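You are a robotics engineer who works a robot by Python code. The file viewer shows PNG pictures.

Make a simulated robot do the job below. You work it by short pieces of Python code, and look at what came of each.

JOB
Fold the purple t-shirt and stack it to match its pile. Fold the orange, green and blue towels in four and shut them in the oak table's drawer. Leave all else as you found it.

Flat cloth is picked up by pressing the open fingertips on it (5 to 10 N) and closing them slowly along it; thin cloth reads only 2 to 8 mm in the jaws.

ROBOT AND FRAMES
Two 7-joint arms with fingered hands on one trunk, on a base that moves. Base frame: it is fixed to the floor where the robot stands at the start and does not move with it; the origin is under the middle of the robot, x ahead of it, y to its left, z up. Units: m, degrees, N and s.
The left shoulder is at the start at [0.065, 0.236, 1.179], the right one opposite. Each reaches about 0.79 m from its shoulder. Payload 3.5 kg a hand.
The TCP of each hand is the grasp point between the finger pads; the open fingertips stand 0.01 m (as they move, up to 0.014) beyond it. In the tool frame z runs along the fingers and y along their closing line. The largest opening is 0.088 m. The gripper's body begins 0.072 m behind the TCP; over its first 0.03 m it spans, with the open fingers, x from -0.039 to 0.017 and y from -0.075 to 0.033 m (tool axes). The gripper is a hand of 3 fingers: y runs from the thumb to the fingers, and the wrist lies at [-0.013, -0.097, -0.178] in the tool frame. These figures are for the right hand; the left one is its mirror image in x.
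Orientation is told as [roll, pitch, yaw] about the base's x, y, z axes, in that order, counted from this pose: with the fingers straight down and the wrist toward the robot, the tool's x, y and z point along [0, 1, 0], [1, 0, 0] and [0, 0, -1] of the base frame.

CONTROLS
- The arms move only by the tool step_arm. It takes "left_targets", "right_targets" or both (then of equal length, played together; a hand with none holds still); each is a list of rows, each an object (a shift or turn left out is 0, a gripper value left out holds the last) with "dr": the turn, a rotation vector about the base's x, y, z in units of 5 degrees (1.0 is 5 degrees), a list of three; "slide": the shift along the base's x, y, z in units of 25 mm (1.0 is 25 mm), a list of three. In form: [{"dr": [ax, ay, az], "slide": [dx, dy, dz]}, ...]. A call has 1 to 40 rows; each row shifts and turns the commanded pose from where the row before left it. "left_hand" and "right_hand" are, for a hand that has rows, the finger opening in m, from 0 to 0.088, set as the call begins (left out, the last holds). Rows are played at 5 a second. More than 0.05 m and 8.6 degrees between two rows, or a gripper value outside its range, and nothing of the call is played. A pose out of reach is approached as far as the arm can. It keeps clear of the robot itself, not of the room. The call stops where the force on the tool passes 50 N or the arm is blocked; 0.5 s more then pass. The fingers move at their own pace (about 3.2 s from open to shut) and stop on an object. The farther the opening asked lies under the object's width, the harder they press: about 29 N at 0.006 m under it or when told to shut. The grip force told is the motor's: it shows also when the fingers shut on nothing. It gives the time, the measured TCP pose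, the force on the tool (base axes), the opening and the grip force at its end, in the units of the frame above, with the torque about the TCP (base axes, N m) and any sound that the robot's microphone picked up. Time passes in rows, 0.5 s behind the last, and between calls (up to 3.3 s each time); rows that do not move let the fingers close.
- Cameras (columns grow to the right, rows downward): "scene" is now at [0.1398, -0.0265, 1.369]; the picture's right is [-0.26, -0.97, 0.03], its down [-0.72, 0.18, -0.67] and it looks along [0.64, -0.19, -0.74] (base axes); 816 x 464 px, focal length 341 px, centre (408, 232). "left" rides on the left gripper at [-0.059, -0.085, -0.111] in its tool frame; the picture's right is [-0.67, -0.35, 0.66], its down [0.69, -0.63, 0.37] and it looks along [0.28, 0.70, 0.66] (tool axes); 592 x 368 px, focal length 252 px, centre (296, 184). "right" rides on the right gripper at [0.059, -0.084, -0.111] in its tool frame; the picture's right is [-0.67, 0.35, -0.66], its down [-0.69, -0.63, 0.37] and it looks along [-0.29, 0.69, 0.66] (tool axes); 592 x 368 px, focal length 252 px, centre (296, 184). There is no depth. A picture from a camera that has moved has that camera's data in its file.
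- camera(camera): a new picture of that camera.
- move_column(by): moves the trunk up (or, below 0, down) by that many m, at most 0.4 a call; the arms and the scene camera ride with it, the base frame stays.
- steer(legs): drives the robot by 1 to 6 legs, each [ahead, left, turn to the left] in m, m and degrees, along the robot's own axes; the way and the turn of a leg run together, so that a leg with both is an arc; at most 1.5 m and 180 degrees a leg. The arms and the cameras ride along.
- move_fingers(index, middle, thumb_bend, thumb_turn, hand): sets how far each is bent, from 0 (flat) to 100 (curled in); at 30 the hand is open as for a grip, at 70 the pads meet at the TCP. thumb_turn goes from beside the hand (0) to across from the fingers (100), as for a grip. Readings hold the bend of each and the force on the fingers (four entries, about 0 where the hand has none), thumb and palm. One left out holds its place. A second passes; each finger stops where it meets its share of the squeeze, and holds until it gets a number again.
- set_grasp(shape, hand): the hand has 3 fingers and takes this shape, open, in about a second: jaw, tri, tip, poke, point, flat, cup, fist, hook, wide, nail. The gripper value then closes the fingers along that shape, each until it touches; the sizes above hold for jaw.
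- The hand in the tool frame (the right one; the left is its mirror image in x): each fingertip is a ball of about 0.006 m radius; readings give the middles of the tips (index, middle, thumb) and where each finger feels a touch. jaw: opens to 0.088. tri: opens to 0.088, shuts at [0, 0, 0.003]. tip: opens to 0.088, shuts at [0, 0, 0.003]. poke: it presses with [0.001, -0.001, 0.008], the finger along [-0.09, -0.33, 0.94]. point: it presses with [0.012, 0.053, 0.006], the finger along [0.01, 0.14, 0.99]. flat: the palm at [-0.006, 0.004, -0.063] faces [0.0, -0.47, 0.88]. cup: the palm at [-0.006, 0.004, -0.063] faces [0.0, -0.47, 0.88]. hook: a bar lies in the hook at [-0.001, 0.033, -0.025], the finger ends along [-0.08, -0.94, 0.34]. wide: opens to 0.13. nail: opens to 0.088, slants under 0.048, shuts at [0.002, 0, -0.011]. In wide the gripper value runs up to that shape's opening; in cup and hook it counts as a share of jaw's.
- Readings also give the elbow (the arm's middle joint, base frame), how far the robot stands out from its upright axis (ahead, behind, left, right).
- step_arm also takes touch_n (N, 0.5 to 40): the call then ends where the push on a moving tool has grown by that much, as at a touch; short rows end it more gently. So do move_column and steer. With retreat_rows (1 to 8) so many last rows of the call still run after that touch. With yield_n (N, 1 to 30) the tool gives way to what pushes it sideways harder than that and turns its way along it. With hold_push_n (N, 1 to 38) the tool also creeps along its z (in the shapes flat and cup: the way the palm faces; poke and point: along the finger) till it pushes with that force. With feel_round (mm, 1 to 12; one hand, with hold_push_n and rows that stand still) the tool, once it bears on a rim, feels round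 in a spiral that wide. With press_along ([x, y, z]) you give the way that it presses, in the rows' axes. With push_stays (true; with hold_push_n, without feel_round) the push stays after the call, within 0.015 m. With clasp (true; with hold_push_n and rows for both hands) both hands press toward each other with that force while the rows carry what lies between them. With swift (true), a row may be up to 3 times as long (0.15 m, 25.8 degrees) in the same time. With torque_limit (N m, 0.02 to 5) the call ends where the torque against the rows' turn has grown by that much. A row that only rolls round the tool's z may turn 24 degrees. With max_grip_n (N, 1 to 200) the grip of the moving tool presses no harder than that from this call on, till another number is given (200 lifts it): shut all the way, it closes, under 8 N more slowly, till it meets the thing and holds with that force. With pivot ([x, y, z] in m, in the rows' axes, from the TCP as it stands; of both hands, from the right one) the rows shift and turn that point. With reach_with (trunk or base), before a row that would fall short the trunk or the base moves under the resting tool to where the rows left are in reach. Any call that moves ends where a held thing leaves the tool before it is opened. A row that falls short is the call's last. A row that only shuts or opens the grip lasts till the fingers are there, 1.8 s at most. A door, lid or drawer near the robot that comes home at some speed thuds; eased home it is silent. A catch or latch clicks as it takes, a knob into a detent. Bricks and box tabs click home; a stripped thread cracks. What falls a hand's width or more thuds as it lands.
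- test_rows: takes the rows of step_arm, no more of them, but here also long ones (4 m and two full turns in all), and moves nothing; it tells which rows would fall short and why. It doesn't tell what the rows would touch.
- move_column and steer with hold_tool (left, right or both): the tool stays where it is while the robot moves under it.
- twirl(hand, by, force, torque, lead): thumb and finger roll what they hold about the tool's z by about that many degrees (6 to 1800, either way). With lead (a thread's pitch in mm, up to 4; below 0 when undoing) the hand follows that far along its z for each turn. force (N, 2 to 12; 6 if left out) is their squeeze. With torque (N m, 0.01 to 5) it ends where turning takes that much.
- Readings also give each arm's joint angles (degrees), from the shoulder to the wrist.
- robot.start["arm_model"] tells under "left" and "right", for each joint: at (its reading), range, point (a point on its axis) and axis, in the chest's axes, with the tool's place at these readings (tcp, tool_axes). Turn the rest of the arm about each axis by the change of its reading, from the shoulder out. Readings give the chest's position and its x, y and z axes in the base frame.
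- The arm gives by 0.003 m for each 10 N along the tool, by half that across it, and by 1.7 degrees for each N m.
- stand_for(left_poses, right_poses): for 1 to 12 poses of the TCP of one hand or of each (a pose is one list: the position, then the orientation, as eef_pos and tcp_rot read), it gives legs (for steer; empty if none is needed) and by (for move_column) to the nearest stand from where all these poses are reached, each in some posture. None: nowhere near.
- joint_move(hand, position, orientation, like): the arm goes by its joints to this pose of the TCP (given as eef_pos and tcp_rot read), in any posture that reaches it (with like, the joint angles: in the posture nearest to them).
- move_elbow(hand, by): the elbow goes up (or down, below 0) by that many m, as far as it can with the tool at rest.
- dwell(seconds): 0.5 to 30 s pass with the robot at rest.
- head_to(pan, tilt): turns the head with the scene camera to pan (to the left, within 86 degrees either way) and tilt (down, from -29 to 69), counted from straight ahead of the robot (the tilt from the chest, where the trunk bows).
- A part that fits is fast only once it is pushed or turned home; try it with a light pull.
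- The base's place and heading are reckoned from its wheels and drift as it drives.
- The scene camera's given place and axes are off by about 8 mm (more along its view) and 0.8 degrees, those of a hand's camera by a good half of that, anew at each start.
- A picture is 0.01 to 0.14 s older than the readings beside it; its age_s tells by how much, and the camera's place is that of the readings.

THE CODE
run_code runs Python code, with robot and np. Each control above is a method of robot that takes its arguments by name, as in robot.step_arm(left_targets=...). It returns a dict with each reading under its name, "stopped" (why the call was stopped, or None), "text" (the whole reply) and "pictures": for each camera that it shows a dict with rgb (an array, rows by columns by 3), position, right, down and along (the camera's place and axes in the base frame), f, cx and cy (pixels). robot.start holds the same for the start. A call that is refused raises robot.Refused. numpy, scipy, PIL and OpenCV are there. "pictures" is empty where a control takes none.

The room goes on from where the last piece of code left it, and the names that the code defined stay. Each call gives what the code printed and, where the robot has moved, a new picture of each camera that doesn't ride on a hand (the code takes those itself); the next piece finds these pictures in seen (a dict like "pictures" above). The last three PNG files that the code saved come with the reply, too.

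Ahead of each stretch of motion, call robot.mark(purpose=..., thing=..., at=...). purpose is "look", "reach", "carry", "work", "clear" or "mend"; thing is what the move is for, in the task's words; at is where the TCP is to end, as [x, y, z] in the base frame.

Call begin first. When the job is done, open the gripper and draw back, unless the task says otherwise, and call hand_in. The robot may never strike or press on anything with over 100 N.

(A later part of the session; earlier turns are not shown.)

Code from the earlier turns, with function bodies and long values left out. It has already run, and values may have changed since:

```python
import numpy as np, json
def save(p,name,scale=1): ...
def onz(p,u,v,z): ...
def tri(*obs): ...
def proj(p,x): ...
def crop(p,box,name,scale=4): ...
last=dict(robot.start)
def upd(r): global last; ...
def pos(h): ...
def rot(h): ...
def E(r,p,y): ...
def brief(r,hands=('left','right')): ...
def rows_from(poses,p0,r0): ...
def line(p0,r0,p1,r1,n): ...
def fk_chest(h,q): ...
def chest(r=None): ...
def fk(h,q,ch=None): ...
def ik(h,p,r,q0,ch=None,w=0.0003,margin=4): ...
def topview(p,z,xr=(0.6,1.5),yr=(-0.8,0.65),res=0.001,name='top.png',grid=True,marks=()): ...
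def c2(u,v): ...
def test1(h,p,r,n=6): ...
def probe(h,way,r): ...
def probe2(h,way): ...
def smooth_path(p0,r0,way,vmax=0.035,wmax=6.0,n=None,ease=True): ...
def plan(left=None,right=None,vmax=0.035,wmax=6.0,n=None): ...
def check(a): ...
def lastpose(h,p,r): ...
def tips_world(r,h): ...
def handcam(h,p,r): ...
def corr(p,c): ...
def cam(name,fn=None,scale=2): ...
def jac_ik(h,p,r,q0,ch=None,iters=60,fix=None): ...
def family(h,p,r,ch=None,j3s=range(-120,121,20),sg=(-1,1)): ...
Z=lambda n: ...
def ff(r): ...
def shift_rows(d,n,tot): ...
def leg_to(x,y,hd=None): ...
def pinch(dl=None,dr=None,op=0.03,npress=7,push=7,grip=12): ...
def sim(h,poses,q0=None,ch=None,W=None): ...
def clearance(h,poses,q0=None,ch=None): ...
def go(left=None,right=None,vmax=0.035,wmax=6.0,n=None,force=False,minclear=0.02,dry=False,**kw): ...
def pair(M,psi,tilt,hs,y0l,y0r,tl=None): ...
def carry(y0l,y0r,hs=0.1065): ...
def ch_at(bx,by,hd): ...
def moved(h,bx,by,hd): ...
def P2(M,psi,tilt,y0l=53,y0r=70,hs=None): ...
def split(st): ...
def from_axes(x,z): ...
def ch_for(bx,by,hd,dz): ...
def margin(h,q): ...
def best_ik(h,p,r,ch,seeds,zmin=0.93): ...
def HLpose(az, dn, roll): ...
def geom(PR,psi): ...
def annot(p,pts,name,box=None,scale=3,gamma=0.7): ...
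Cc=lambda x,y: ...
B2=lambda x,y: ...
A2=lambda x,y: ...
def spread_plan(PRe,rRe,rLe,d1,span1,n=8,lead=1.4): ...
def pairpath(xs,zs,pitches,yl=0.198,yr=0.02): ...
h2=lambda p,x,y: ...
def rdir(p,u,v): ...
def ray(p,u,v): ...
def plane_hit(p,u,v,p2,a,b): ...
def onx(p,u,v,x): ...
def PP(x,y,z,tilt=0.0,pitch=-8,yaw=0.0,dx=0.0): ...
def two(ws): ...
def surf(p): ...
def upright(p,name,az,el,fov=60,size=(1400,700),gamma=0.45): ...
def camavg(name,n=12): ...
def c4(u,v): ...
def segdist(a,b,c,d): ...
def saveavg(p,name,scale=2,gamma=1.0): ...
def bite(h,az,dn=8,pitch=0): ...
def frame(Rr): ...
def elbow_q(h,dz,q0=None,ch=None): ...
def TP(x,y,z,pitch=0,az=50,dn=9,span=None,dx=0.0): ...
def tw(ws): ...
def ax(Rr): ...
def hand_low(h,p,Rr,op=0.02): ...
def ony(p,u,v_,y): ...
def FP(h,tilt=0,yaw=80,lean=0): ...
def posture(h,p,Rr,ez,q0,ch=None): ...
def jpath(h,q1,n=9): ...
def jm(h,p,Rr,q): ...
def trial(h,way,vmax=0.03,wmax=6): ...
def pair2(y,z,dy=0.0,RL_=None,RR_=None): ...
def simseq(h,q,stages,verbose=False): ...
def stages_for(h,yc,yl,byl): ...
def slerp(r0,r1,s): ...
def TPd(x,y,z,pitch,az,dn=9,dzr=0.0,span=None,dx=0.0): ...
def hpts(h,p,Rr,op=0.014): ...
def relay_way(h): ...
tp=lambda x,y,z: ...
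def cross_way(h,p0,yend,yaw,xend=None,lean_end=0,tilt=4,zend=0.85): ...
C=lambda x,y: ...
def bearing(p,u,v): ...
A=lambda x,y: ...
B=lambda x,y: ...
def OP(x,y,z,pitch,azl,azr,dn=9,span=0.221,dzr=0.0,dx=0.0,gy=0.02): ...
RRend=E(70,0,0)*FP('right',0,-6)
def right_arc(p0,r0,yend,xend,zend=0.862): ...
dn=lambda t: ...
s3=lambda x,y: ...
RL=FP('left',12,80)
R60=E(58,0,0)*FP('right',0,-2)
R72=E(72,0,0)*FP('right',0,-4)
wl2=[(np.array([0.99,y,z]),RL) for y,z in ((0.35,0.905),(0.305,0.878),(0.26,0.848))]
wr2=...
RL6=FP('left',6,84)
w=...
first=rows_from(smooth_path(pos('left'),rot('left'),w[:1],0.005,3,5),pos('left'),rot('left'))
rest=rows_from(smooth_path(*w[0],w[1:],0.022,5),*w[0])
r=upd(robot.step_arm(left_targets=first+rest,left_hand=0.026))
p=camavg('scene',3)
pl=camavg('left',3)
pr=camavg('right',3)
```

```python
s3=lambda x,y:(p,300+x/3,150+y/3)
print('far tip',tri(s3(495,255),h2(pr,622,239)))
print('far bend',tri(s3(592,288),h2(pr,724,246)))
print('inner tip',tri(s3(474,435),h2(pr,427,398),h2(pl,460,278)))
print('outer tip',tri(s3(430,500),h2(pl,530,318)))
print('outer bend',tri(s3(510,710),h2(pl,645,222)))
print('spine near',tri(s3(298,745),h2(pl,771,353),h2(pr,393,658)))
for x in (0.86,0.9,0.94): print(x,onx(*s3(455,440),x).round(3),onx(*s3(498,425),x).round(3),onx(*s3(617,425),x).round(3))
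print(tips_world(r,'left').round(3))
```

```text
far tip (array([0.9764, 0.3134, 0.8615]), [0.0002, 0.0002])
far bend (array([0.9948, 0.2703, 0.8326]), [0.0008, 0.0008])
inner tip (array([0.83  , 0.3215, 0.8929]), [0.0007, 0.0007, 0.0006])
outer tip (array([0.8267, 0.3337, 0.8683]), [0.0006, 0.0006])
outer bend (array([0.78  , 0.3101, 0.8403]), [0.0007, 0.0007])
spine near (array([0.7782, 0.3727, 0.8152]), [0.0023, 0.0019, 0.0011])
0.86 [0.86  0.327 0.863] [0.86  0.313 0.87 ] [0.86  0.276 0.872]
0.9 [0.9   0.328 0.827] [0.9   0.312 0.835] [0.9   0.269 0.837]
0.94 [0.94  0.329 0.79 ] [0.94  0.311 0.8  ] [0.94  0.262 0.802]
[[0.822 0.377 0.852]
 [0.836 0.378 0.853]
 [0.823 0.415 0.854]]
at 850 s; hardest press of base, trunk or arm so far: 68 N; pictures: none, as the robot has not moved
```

```python
R86=FP('left',4,88)
g=np.array([0.868,0.445,0.838])
robot.mark(purpose='reach',thing='orange towel',at=[float(v) for v in g])
r=go(left=[(g,R86)],vmax=0.02)
r=upd(robot.set_grasp(shape='flat',hand='left'));brief(r,['left'])
print(r['left_fingertips'],tips_world(r,'left').round(3))
p=camavg('scene',3); annot(p,[],'s.png',box=(250,150,710,464),scale=3,gamma=0.9)
pl=camavg('left',3); pr=camavg('right',3)
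saveavg(pl,'l.png');saveavg(pr,'r.png')
```

```text
t=851.4 stopped=None base=[0.2577, 0.3052, 0.7] chest=[0.3759, 0.305, 0.906]
  left p=[0.8683, 0.4452, 0.8379] r=[3.7, -0.2, -87.9] F=[-0.5, -0.6, 0.1] w=0.0274 gf=0.0 q=[118.5, 73.7, -71.0, 94.1, 147.1, -80.1, -20.7] elb=[0.652, 0.735, 0.972]
t=852.3 stopped=None base=[0.2577, 0.3052, 0.7] chest=[0.3758, 0.3049, 0.9061]
  left p=[0.8681, 0.445, 0.8382] r=[3.8, -0.1, -87.9] F=[0.1, -0.5, -0.3] w=0.0807 gf=0.1 q=[118.6, 73.7, -71.0, 94.3, 146.9, -80.1, -20.6] elb=[0.652, 0.735, 0.972]
[[-0.0091, 0.0778, -0.016], [0.0101, 0.0876, -0.0144], [-0.0397, 0.0455, -0.0392]] [[0.861 0.367 0.854]
 [0.88  0.358 0.853]
 [0.828 0.398 0.875]]
at 852 s; hardest press of base, trunk or arm so far: 68 N; pictures: scene, s.png, l.png, r.png
```

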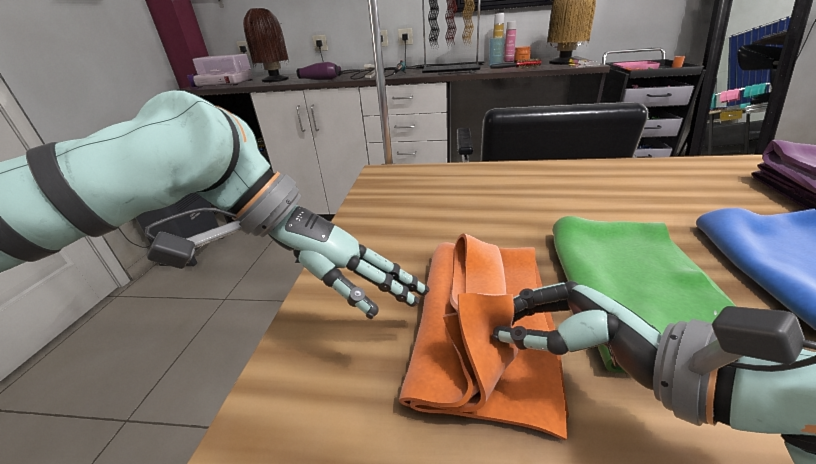

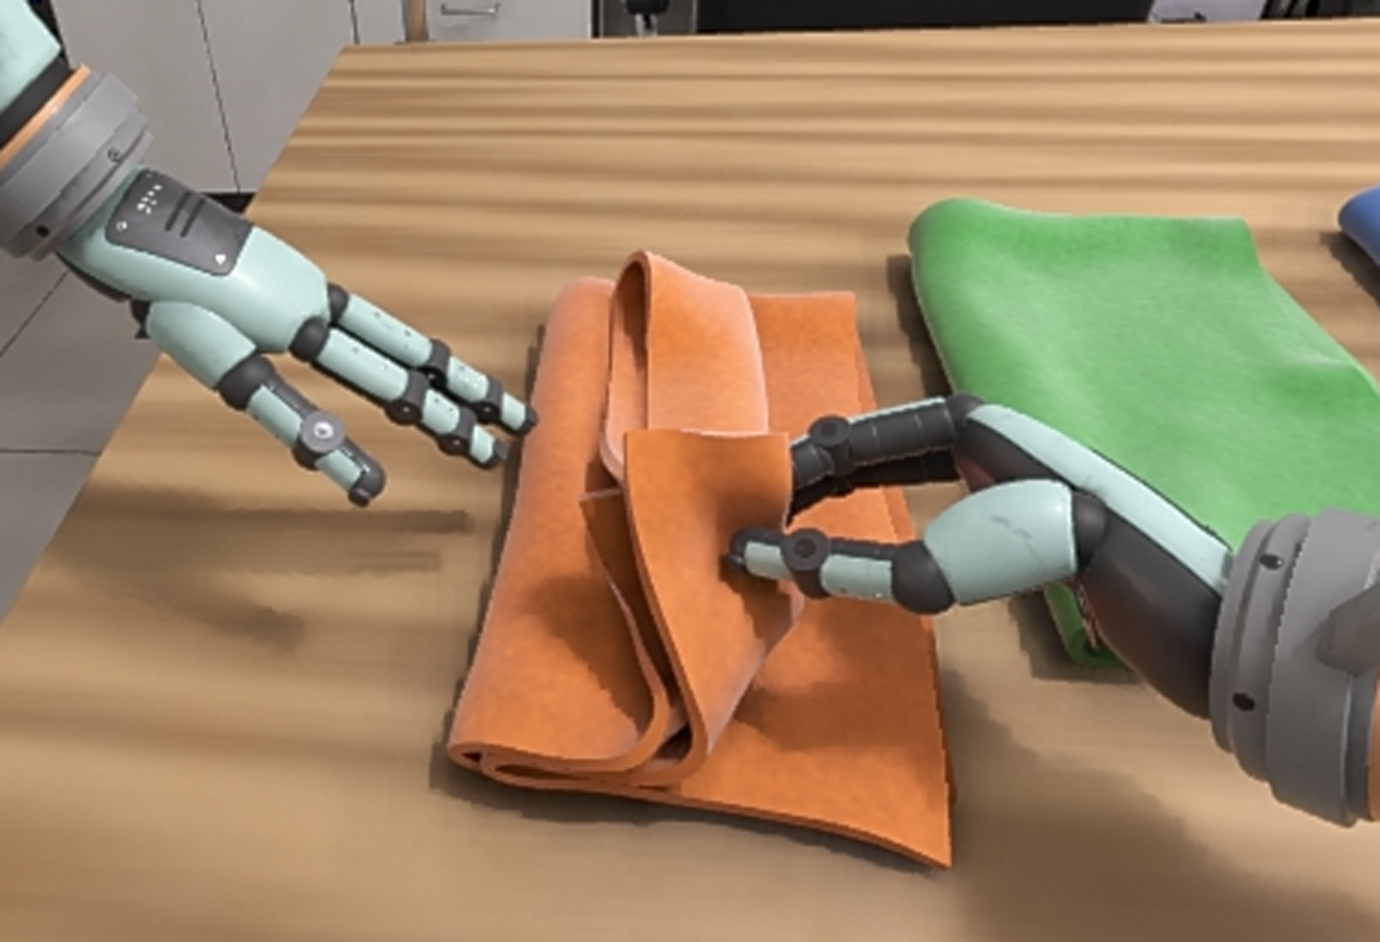

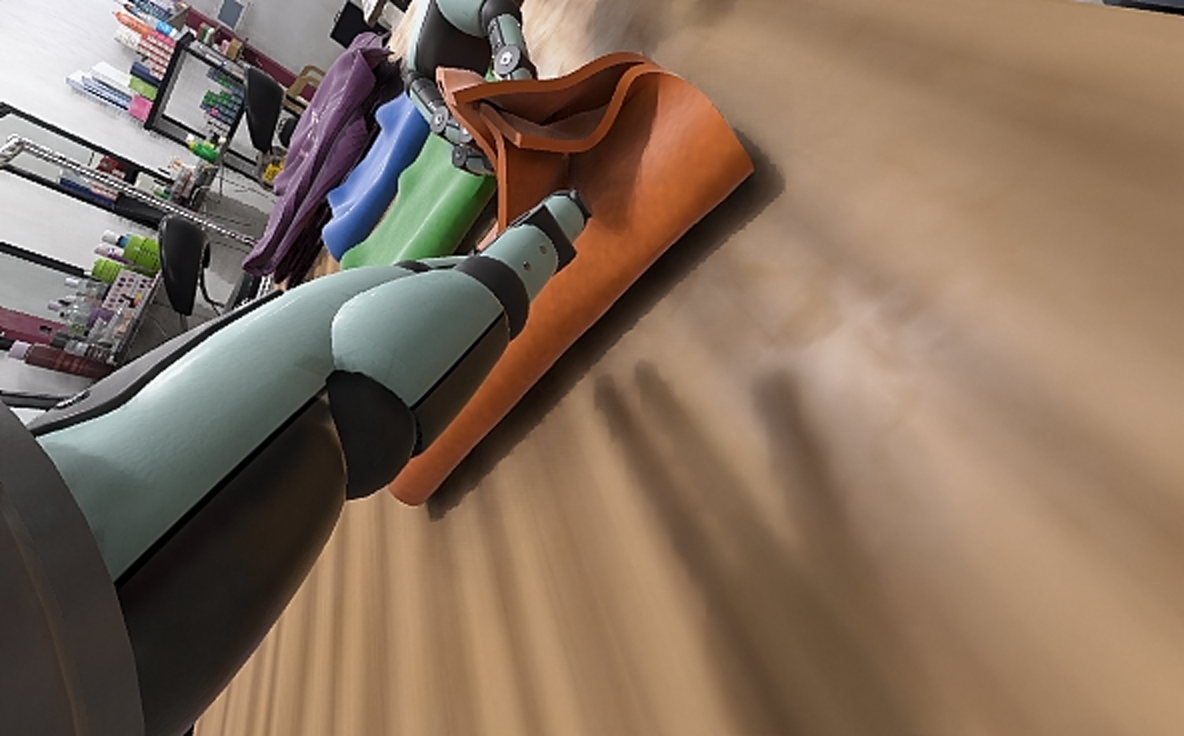

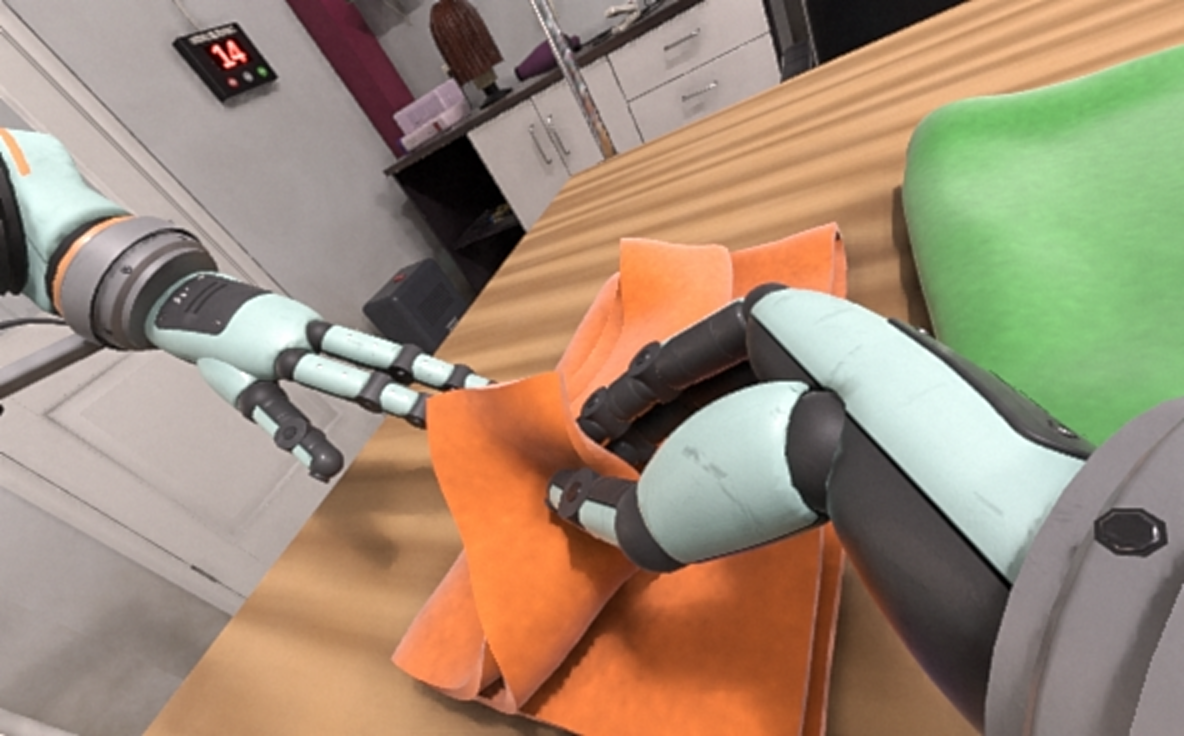

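```python
print([ony(pl,u/2,v/2,0.325).round(3) for u,v in ((497,140),(500,180),(502,220))])
wl=[(np.array([0.868,0.42,0.827]),R86),(np.array([0.868,0.375,0.825]),R86),(np.array([0.872,0.318,0.828]),R86)]
pR=pos('right');rR=rot('right')
endR=np.array([0.81,0.15,0.915]);R50=E(50,0,0)*FP('right',0,-4)
rowsL=rows_from(smooth_path(pos('left'),rot('left'),wl,0.01,3,14),pos('left'),rot('left'))
rowsR=Z(3)+rows_from(smooth_path(pR,rR,[(pR+[-0.003,-0.05,0.012],rR),(endR,R50)],0.015,3,11),pR,rR)
print(robot.test_rows(left_targets=rowsL,right_targets=rowsR)['text'][:200])
print(clearance('right',smooth_path(pR,rR,[(pR+[-0.003,-0.05,0.012],rR),(endR,R50)],0.015,3,11))[:2])
robot.mark(purpose='work',thing='orange towel',at=[float(v) for v in wl[-1][0]])
r=upd(robot.step_arm(left_targets=rowsL,right_targets=rowsR,right_hand=0.04));brief(r)
p=camavg('scene',3); annot(p,[],'s.png',box=(300,150,760,464),scale=3,gamma=0.9)
pl=camavg('left',3); pr=camavg('right',3)
saveavg(pl,'l.png');saveavg(pr,'r.png')
```

```text
[array([0.833, 0.325, 0.874]), array([0.845, 0.325, 0.864]), array([0.858, 0.325, 0.854])]
every row is in reach
left fingertips at the last pose, as now bent (base frame): [[0.865, 0.241, 0.843], [0.883, 0.232, 0.843], [0.831, 0.272, 0.864]]
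right fingertips at the last pose, as now bent (
(np.float64(0.04789382205468489), (0, np.float64(0.4)))
t=856.2 stopped=None base=[0.2577, 0.3052, 0.7] chest=[0.3764, 0.3042, 0.9045]
  left p=[0.8724, 0.3181, 0.8279] r=[3.8, 0.0, -87.9] F=[-2.0, 0.7, -0.5] w=0.0 gf=0.1 q=[124.2, 55.6, -74.7, 89.0, 136.8, -72.2, -10.5] elb=[0.704, 0.652, 0.974]
  right p=[0.8107, 0.1497, 0.9149] r=[49.8, 3.2, -2.8] F=[1.0, 2.0, 0.0] w=0.0396 gf=0.0 q=[109.2, 104.1, -57.9, 128.8, 112.8, -47.5, 94.5] elb=[0.522, -0.205, 0.986]
at 856 s; hardest press of base, trunk or arm so far: 68 N; pictures: scene, s.png, l.png, r.png
```

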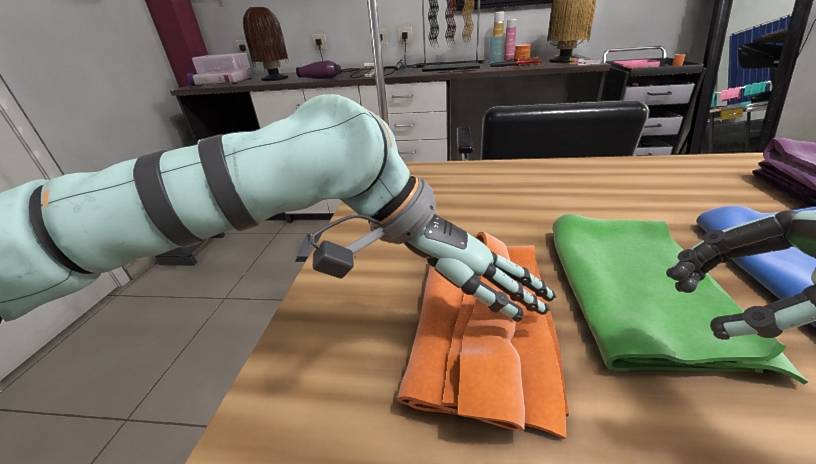

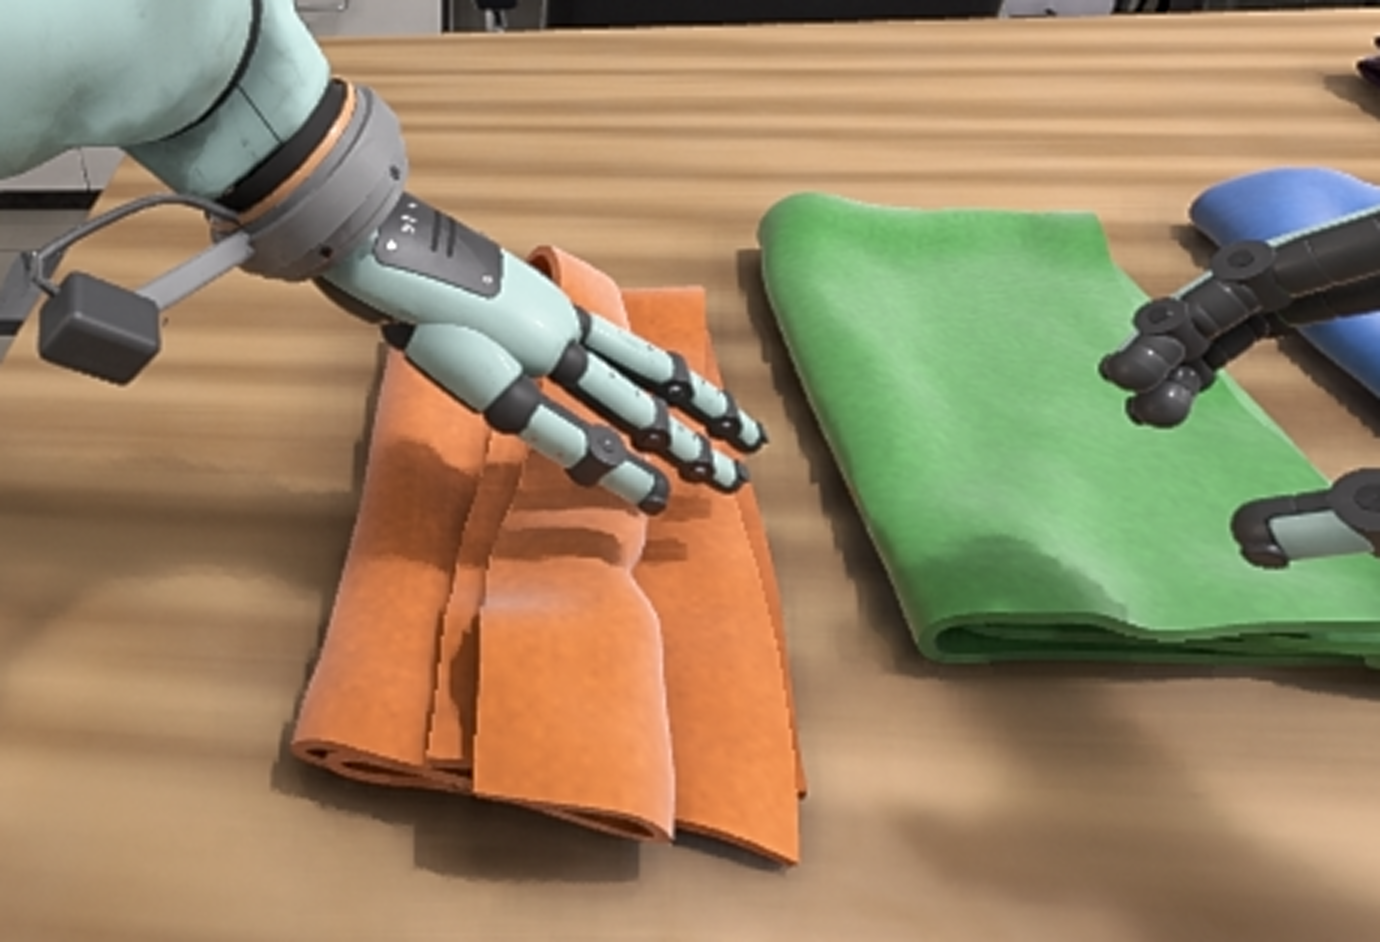

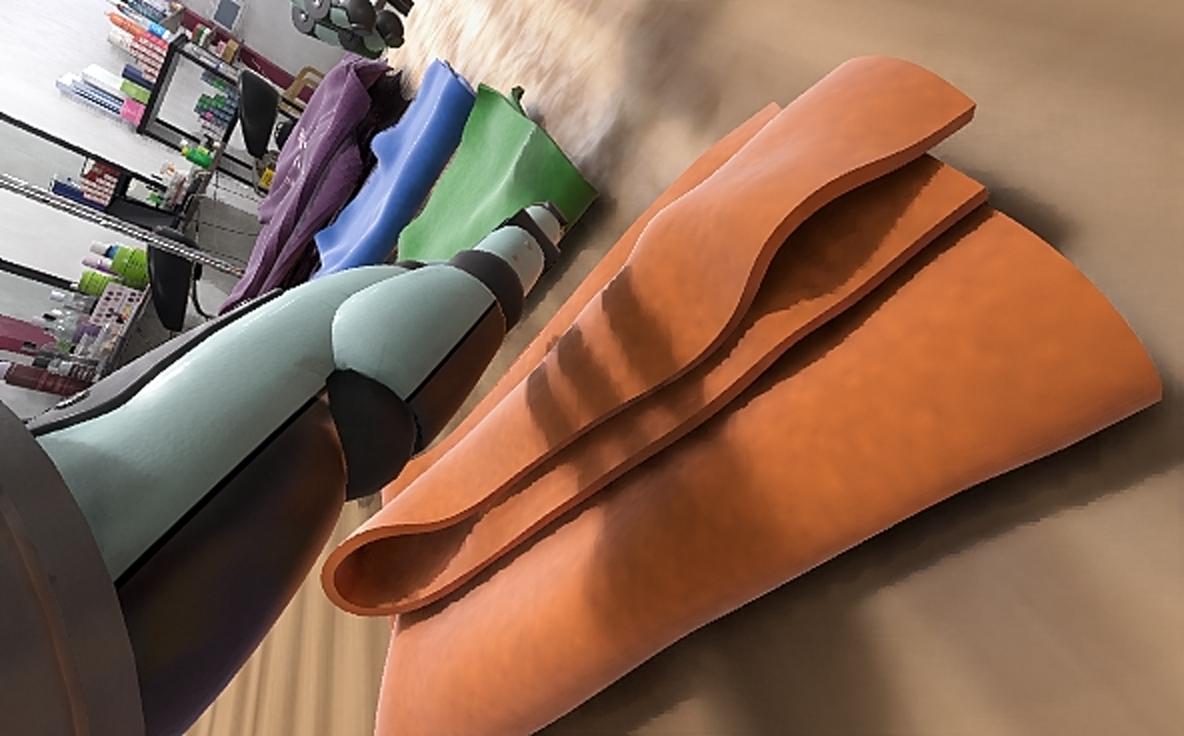

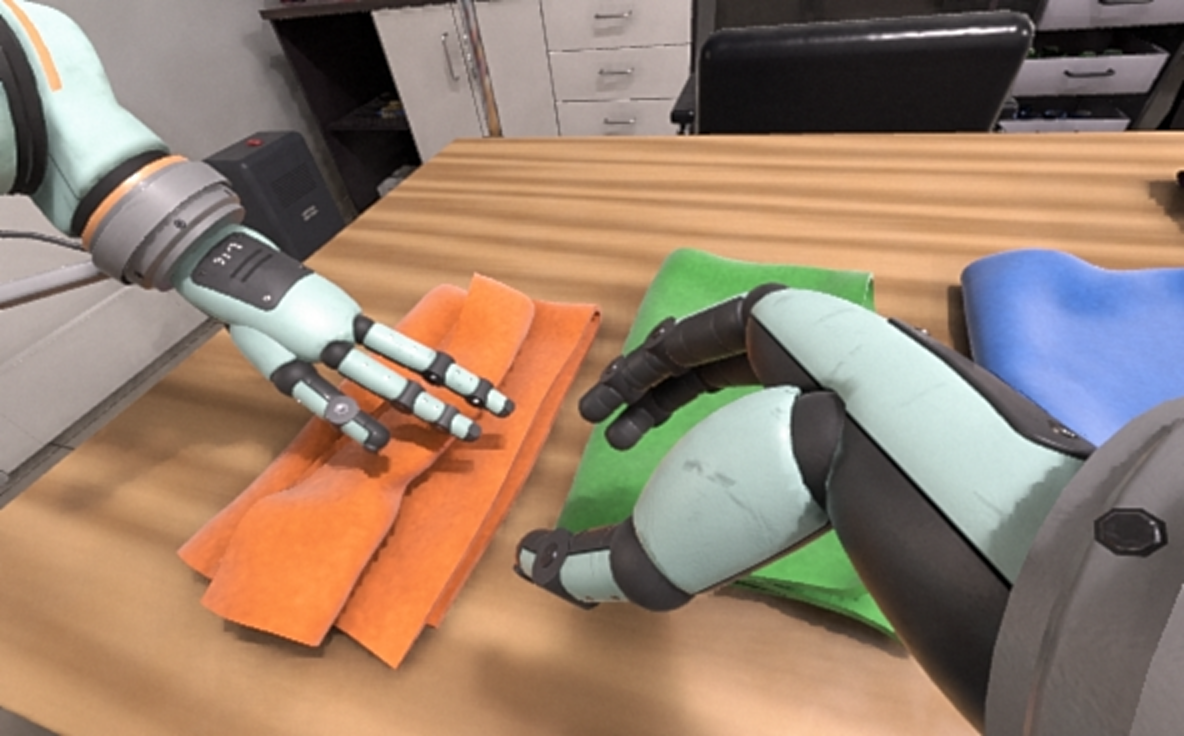

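```python
s3=lambda x,y:(p,300+x/3,150+y/3)
print('loop top',tri(s3(547,248),h2(pr,475,275),h2(pl,335,548)))
print('inner near tip',tri(s3(475,792),h2(pr,201,602),h2(pl,975,105)))
print('outer near tip',tri(s3(426,750),h2(pl,987,189)))
print('spine near',tri(s3(293,743),h2(pr,178,553),h2(pl,1161,398)))
print('bend near',tri(s3(672,838),h2(pr,320,645)))
for y in (0.295,0.305,0.315):
    print(y,[ony(pl,u/2,v/2,y).round(3).tolist() for u,v in ((323,572),(375,570),(440,525),(375,612),(430,600),(600,420),(600,480))])
annot(pl,[],'l.png',box=(140,220,330,368),scale=6,gamma=0.9)
annot(pr,[],'r.png',box=(170,110,330,230),scale=6,gamma=0.9)
```

```text
loop top (array([0.975 , 0.2883, 0.8622]), [0.0033, 0.0018, 0.0035])
inner near tip (array([0.7576, 0.3195, 0.8349]), [0.0008, 0.0009, 0.0012])
outer near tip (array([0.7686, 0.333 , 0.8321]), [0.0015, 0.0015])
spine near (array([0.7778, 0.3729, 0.8162]), [0.0021, 0.0009, 0.0016])
bend near (array([0.7612, 0.2677, 0.816 ]), [0.0, 0.0])
0.295 [[0.974, 0.295, 0.864], [0.971, 0.295, 0.847], [0.94, 0.295, 0.839], [1.0, 0.295, 0.832], [0.99, 0.295, 0.813], [0.874, 0.295, 0.818], [0.9, 0.295, 0.794]]
0.305 [[0.958, 0.305, 0.87], [0.955, 0.305, 0.855], [0.927, 0.305, 0.848], [0.981, 0.305, 0.842], [0.972, 0.305, 0.825], [0.868, 0.305, 0.83], [0.891, 0.305, 0.808]]
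0.315 [[0.941, 0.315, 0.877], [0.938, 0.315, 0.864], [0.914, 0.315, 0.857], [0.962, 0.315, 0.852], [0.954, 0.315, 0.837], [0.861, 0.315, 0.841], [0.882, 0.315, 0.821]]
at 856 s; hardest press of base, trunk or arm so far: 68 N; pictures: l.png, r.png
```

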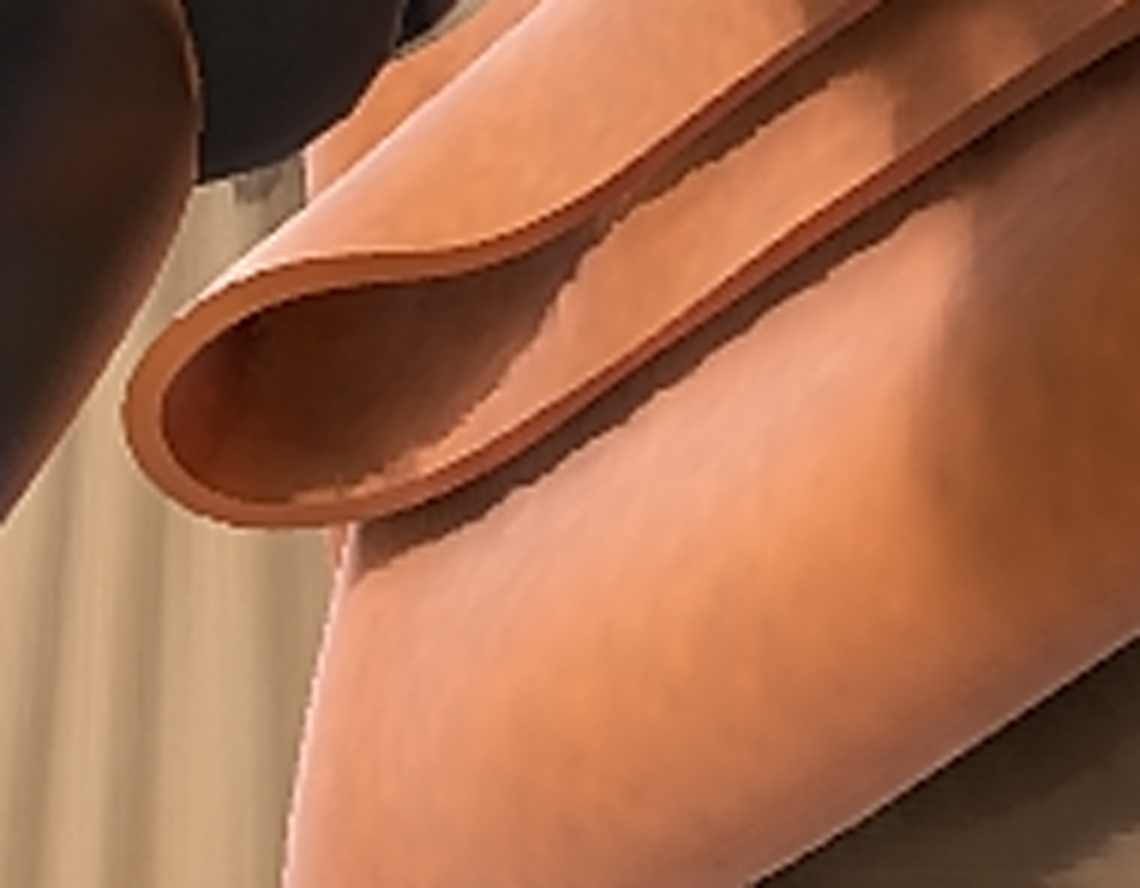

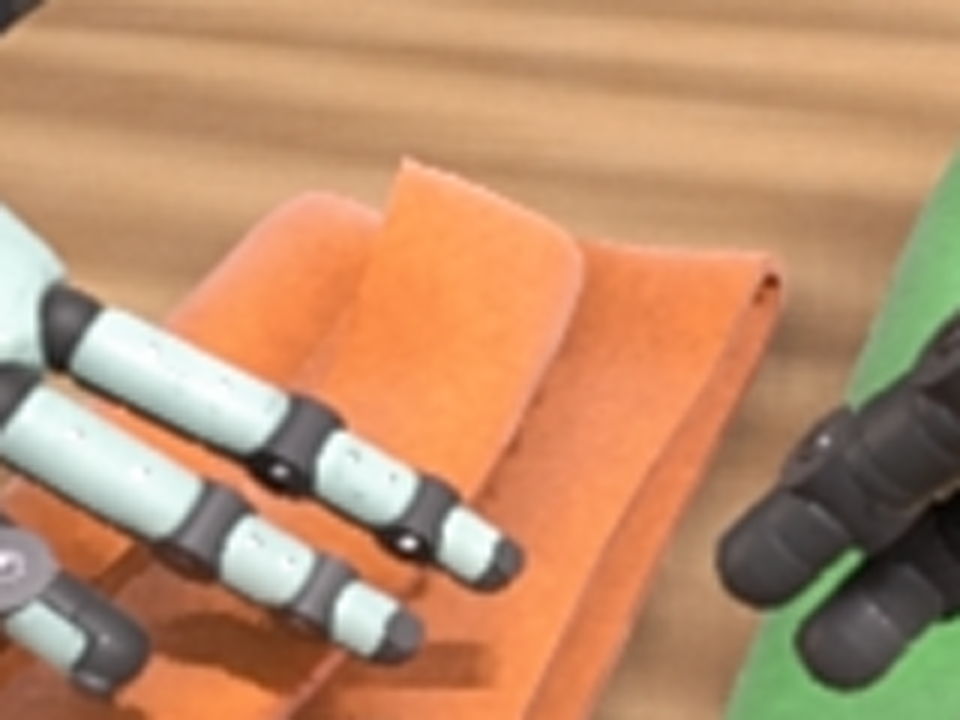

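```python
RL=FP('left',10,84,3)
def tcp_for_thumb(t,Rr,op): return np.array(t)-ax(Rr)@np.array([0,-(op/2+0.0065),0.0025])
g0=tcp_for_thumb([0.968,0.316,0.870],RL,0.03)
robot.mark(purpose='mend',thing='orange towel',at=[float(v) for v in g0])
r=go(left=[(np.array([0.88,0.318,0.86]),R86),(np.array([0.94,0.31,0.895]),RL)],vmax=0.025)
r=upd(robot.set_grasp(shape='jaw',hand='left'))
r=go(left=[(g0,RL)],n=11,left_hand=0.03)
print(tips_world(r,'left').round(3))
p=camavg('scene',3); annot(p,[],'s.png',box=(400,170,620,320),scale=6,gamma=0.9)
pl=camavg('left',3); pr=camavg('right',3)
saveavg(pl,'l.png');annot(pr,[],'r.png',box=(150,60,350,230),scale=6,gamma=0.9)
```

```text
t=857.9 stopped=None base=[0.2577, 0.3052, 0.7] chest=[0.376, 0.3041, 0.9056]
  left p=[0.9409, 0.3105, 0.8951] r=[10.1, -4.0, -84.8] F=[-1.4, -0.9, -0.5] w=0.0 gf=0.1 q=[128.9, 49.1, -71.9, 69.9, 138.9, -76.6, -16.8] elb=[0.712, 0.616, 0.994]
t=861.3 stopped=None base=[0.2577, 0.3052, 0.7] chest=[0.3761, 0.3039, 0.9055]
  left p=[0.9696, 0.2942, 0.8741] r=[10.1, -4.0, -84.9] F=[-1.0, -0.5, 1.8] w=0.0307 gf=0.0 q=[127.3, 42.2, -71.3, 59.3, 138.2, -77.3, -21.8] elb=[0.723, 0.583, 0.98]
[[0.967 0.273 0.872]
 [0.981 0.274 0.874]
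 [0.968 0.316 0.871]]
at 861 s; hardest press of base, trunk or arm so far: 68 N; pictures: scene, s.png, l.png, r.png
```

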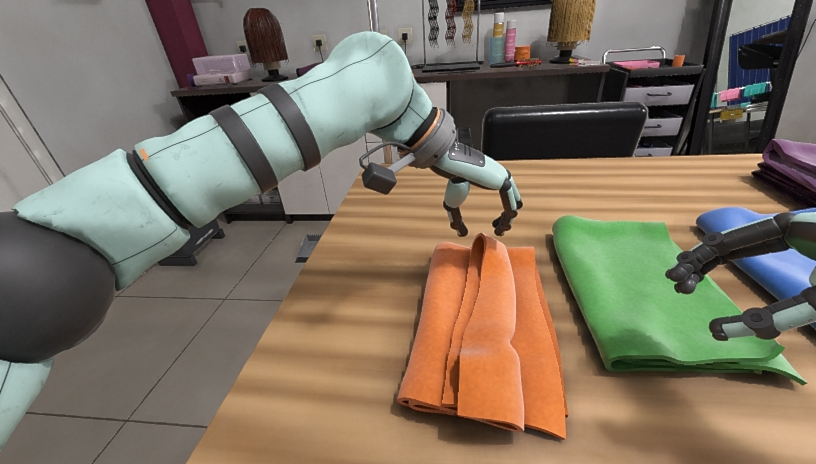

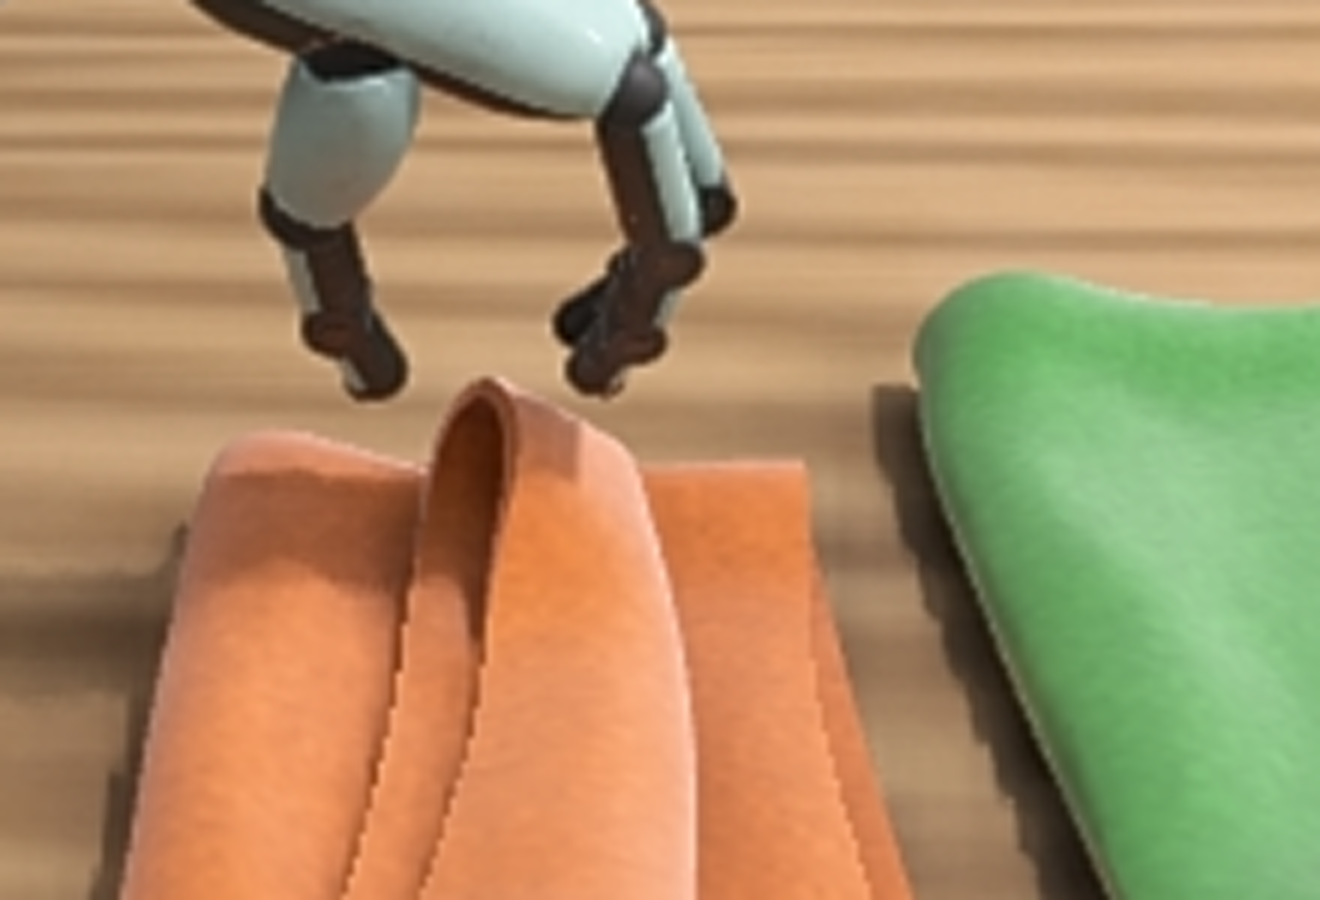

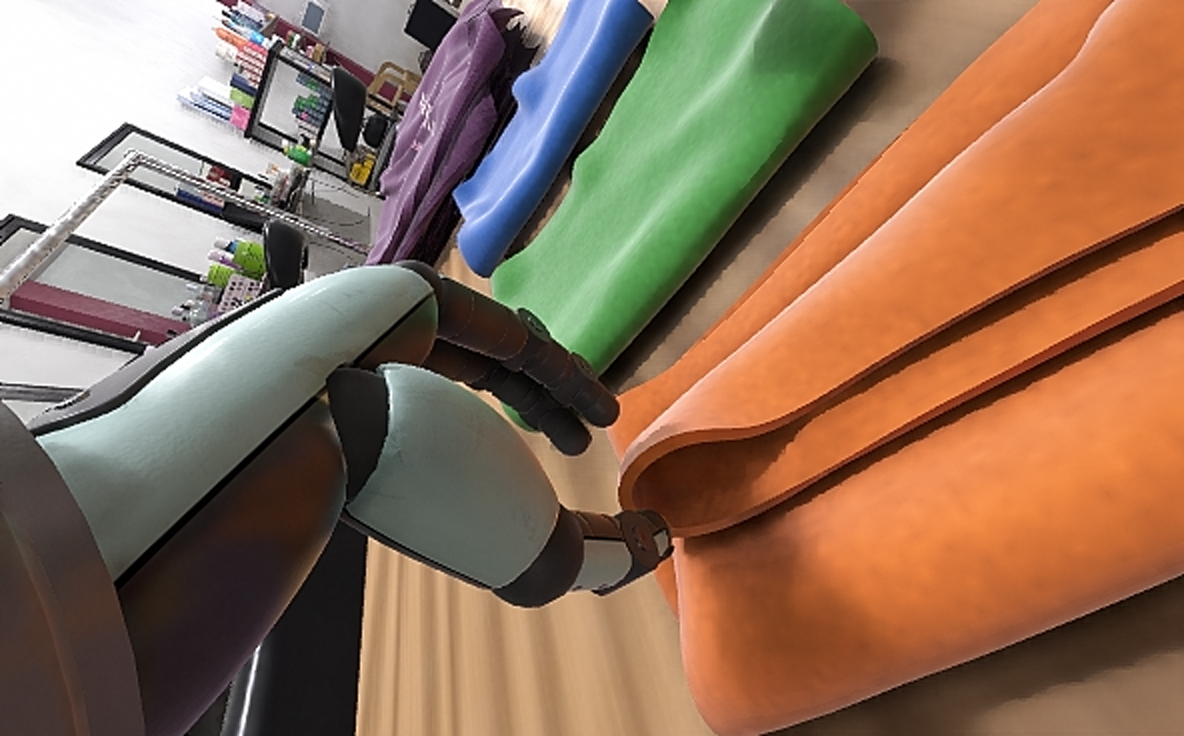

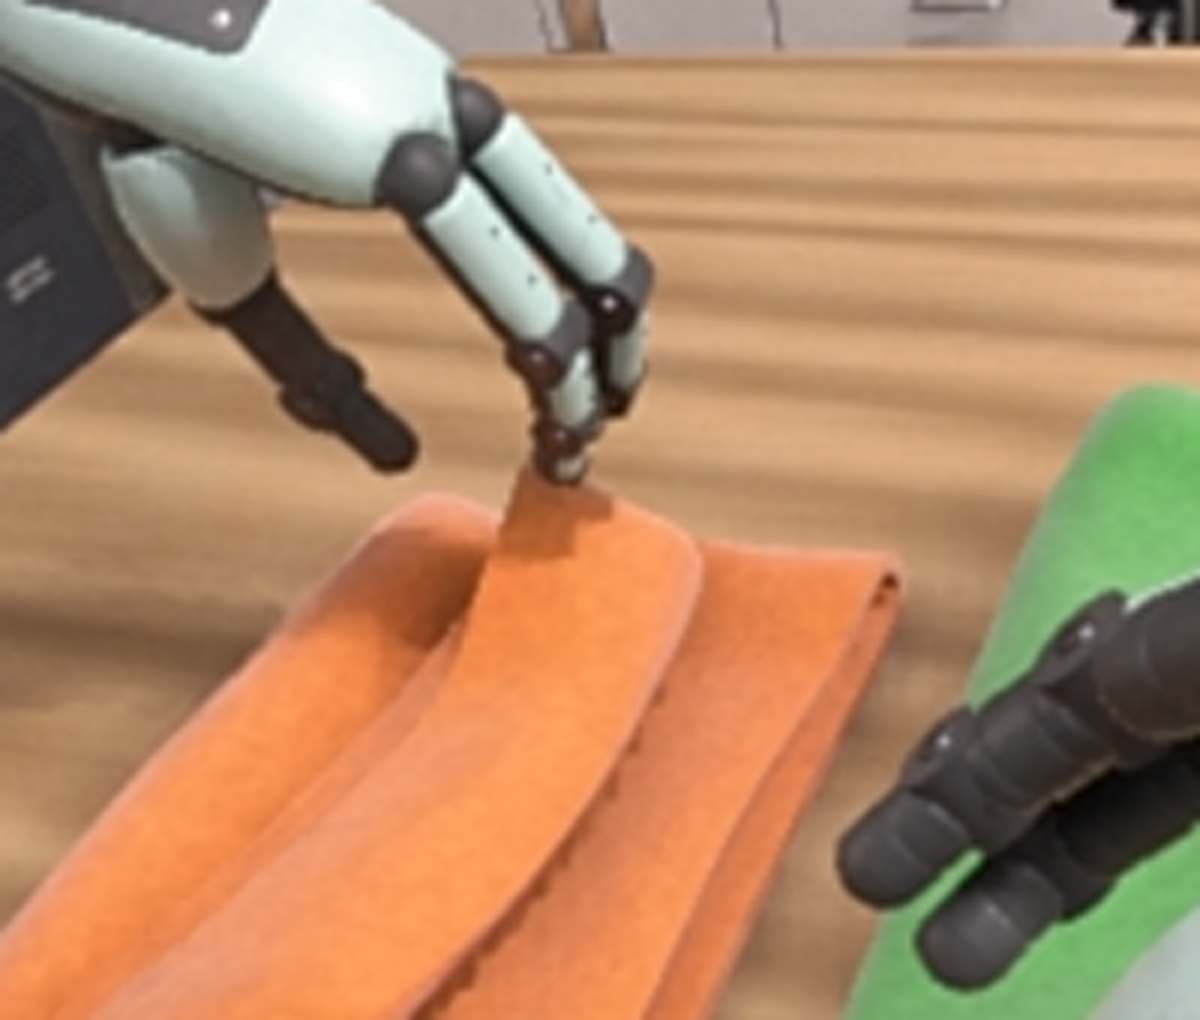

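```python
s6=lambda x,y:(p,400+x/6,170+y/6)
hole,e=tri(s6(465,460),h2(pl,688,485));print(hole,e, tri(s6(510,430),h2(pl,690,438)),tri(s6(420,500),h2(pl,700,535)))
t1=np.array([hole[0],hole[1]-0.006,hole[2]-0.004])
g1=tcp_for_thumb(t1,RL,0.03);print(g1)
assert abs(hole[0]-0.968)<0.015 and abs(hole[2]-0.849)<0.012
robot.mark(purpose='mend',thing='orange towel',at=[float(v) for v in g1])
r=go(left=[(g1,RL)],n=5)
r=upd(robot.step_arm(left_targets=shift_rows([0,0.012,0],5,9),left_hand=0,max_grip_n=15));brief(r,['left'])
r=go(left=[(pos('left')+[0.003,-0.012,0.022],RL)],n=3)
print(r['left_fingertips'])
p=camavg('scene',3); annot(p,[],'s.png',box=(380,170,640,450),scale=4,gamma=0.9)
pl=camavg('left',3); saveavg(pl,'l.png')
```

```text
[0.9654 0.298  0.849 ] [0.0019, 0.0019] (array([0.9521, 0.2922, 0.8623]), [0.005, 0.005]) (array([0.9797, 0.3053, 0.8303]), [0.0001, 0.0001])
[0.9669678  0.27077721 0.84895411]
t=862.6 stopped=None base=[0.2577, 0.3052, 0.7] chest=[0.3762, 0.3038, 0.9054]
  left p=[0.9668, 0.2704, 0.8489] r=[10.1, -3.9, -84.3] F=[-1.5, 0.3, 1.2] w=0.0307 gf=0.0 q=[126.6, 39.9, -74.1, 60.6, 135.5, -71.8, -21.4] elb=[0.726, 0.572, 0.972]
t=864.7 stopped=None base=[0.2577, 0.3052, 0.7] chest=[0.3761, 0.304, 0.9055]
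  left p=[0.9672, 0.2827, 0.8491] r=[10.1, -3.9, -84.3] F=[-0.5, -1.1, 0.3] w=0.0 gf=15.1 q=[126.0, 41.7, -73.5, 62.0, 135.7, -72.3, -21.8] elb=[0.725, 0.582, 0.971]
t=865.8 stopped=None base=[0.2577, 0.3052, 0.7] chest=[0.3761, 0.3039, 0.9055]
  left p=[0.9697, 0.2707, 0.8714] r=[9.9, -3.8, -84.8] F=[-1.5, -0.7, -0.1] w=0.0 gf=15.3 q=[128.5, 38.4, -72.5, 56.1, 138.0, -76.4, -21.7] elb=[0.725, 0.562, 0.981]
[[-0.0038, 0.0032, 0.0036], [0.0109, 0.0016, 0.0039], [-0.0006, -0.0082, 0.0019]]
at 866 s; hardest press of base, trunk or arm so far: 68 N; pictures: scene, s.png, l.png
```

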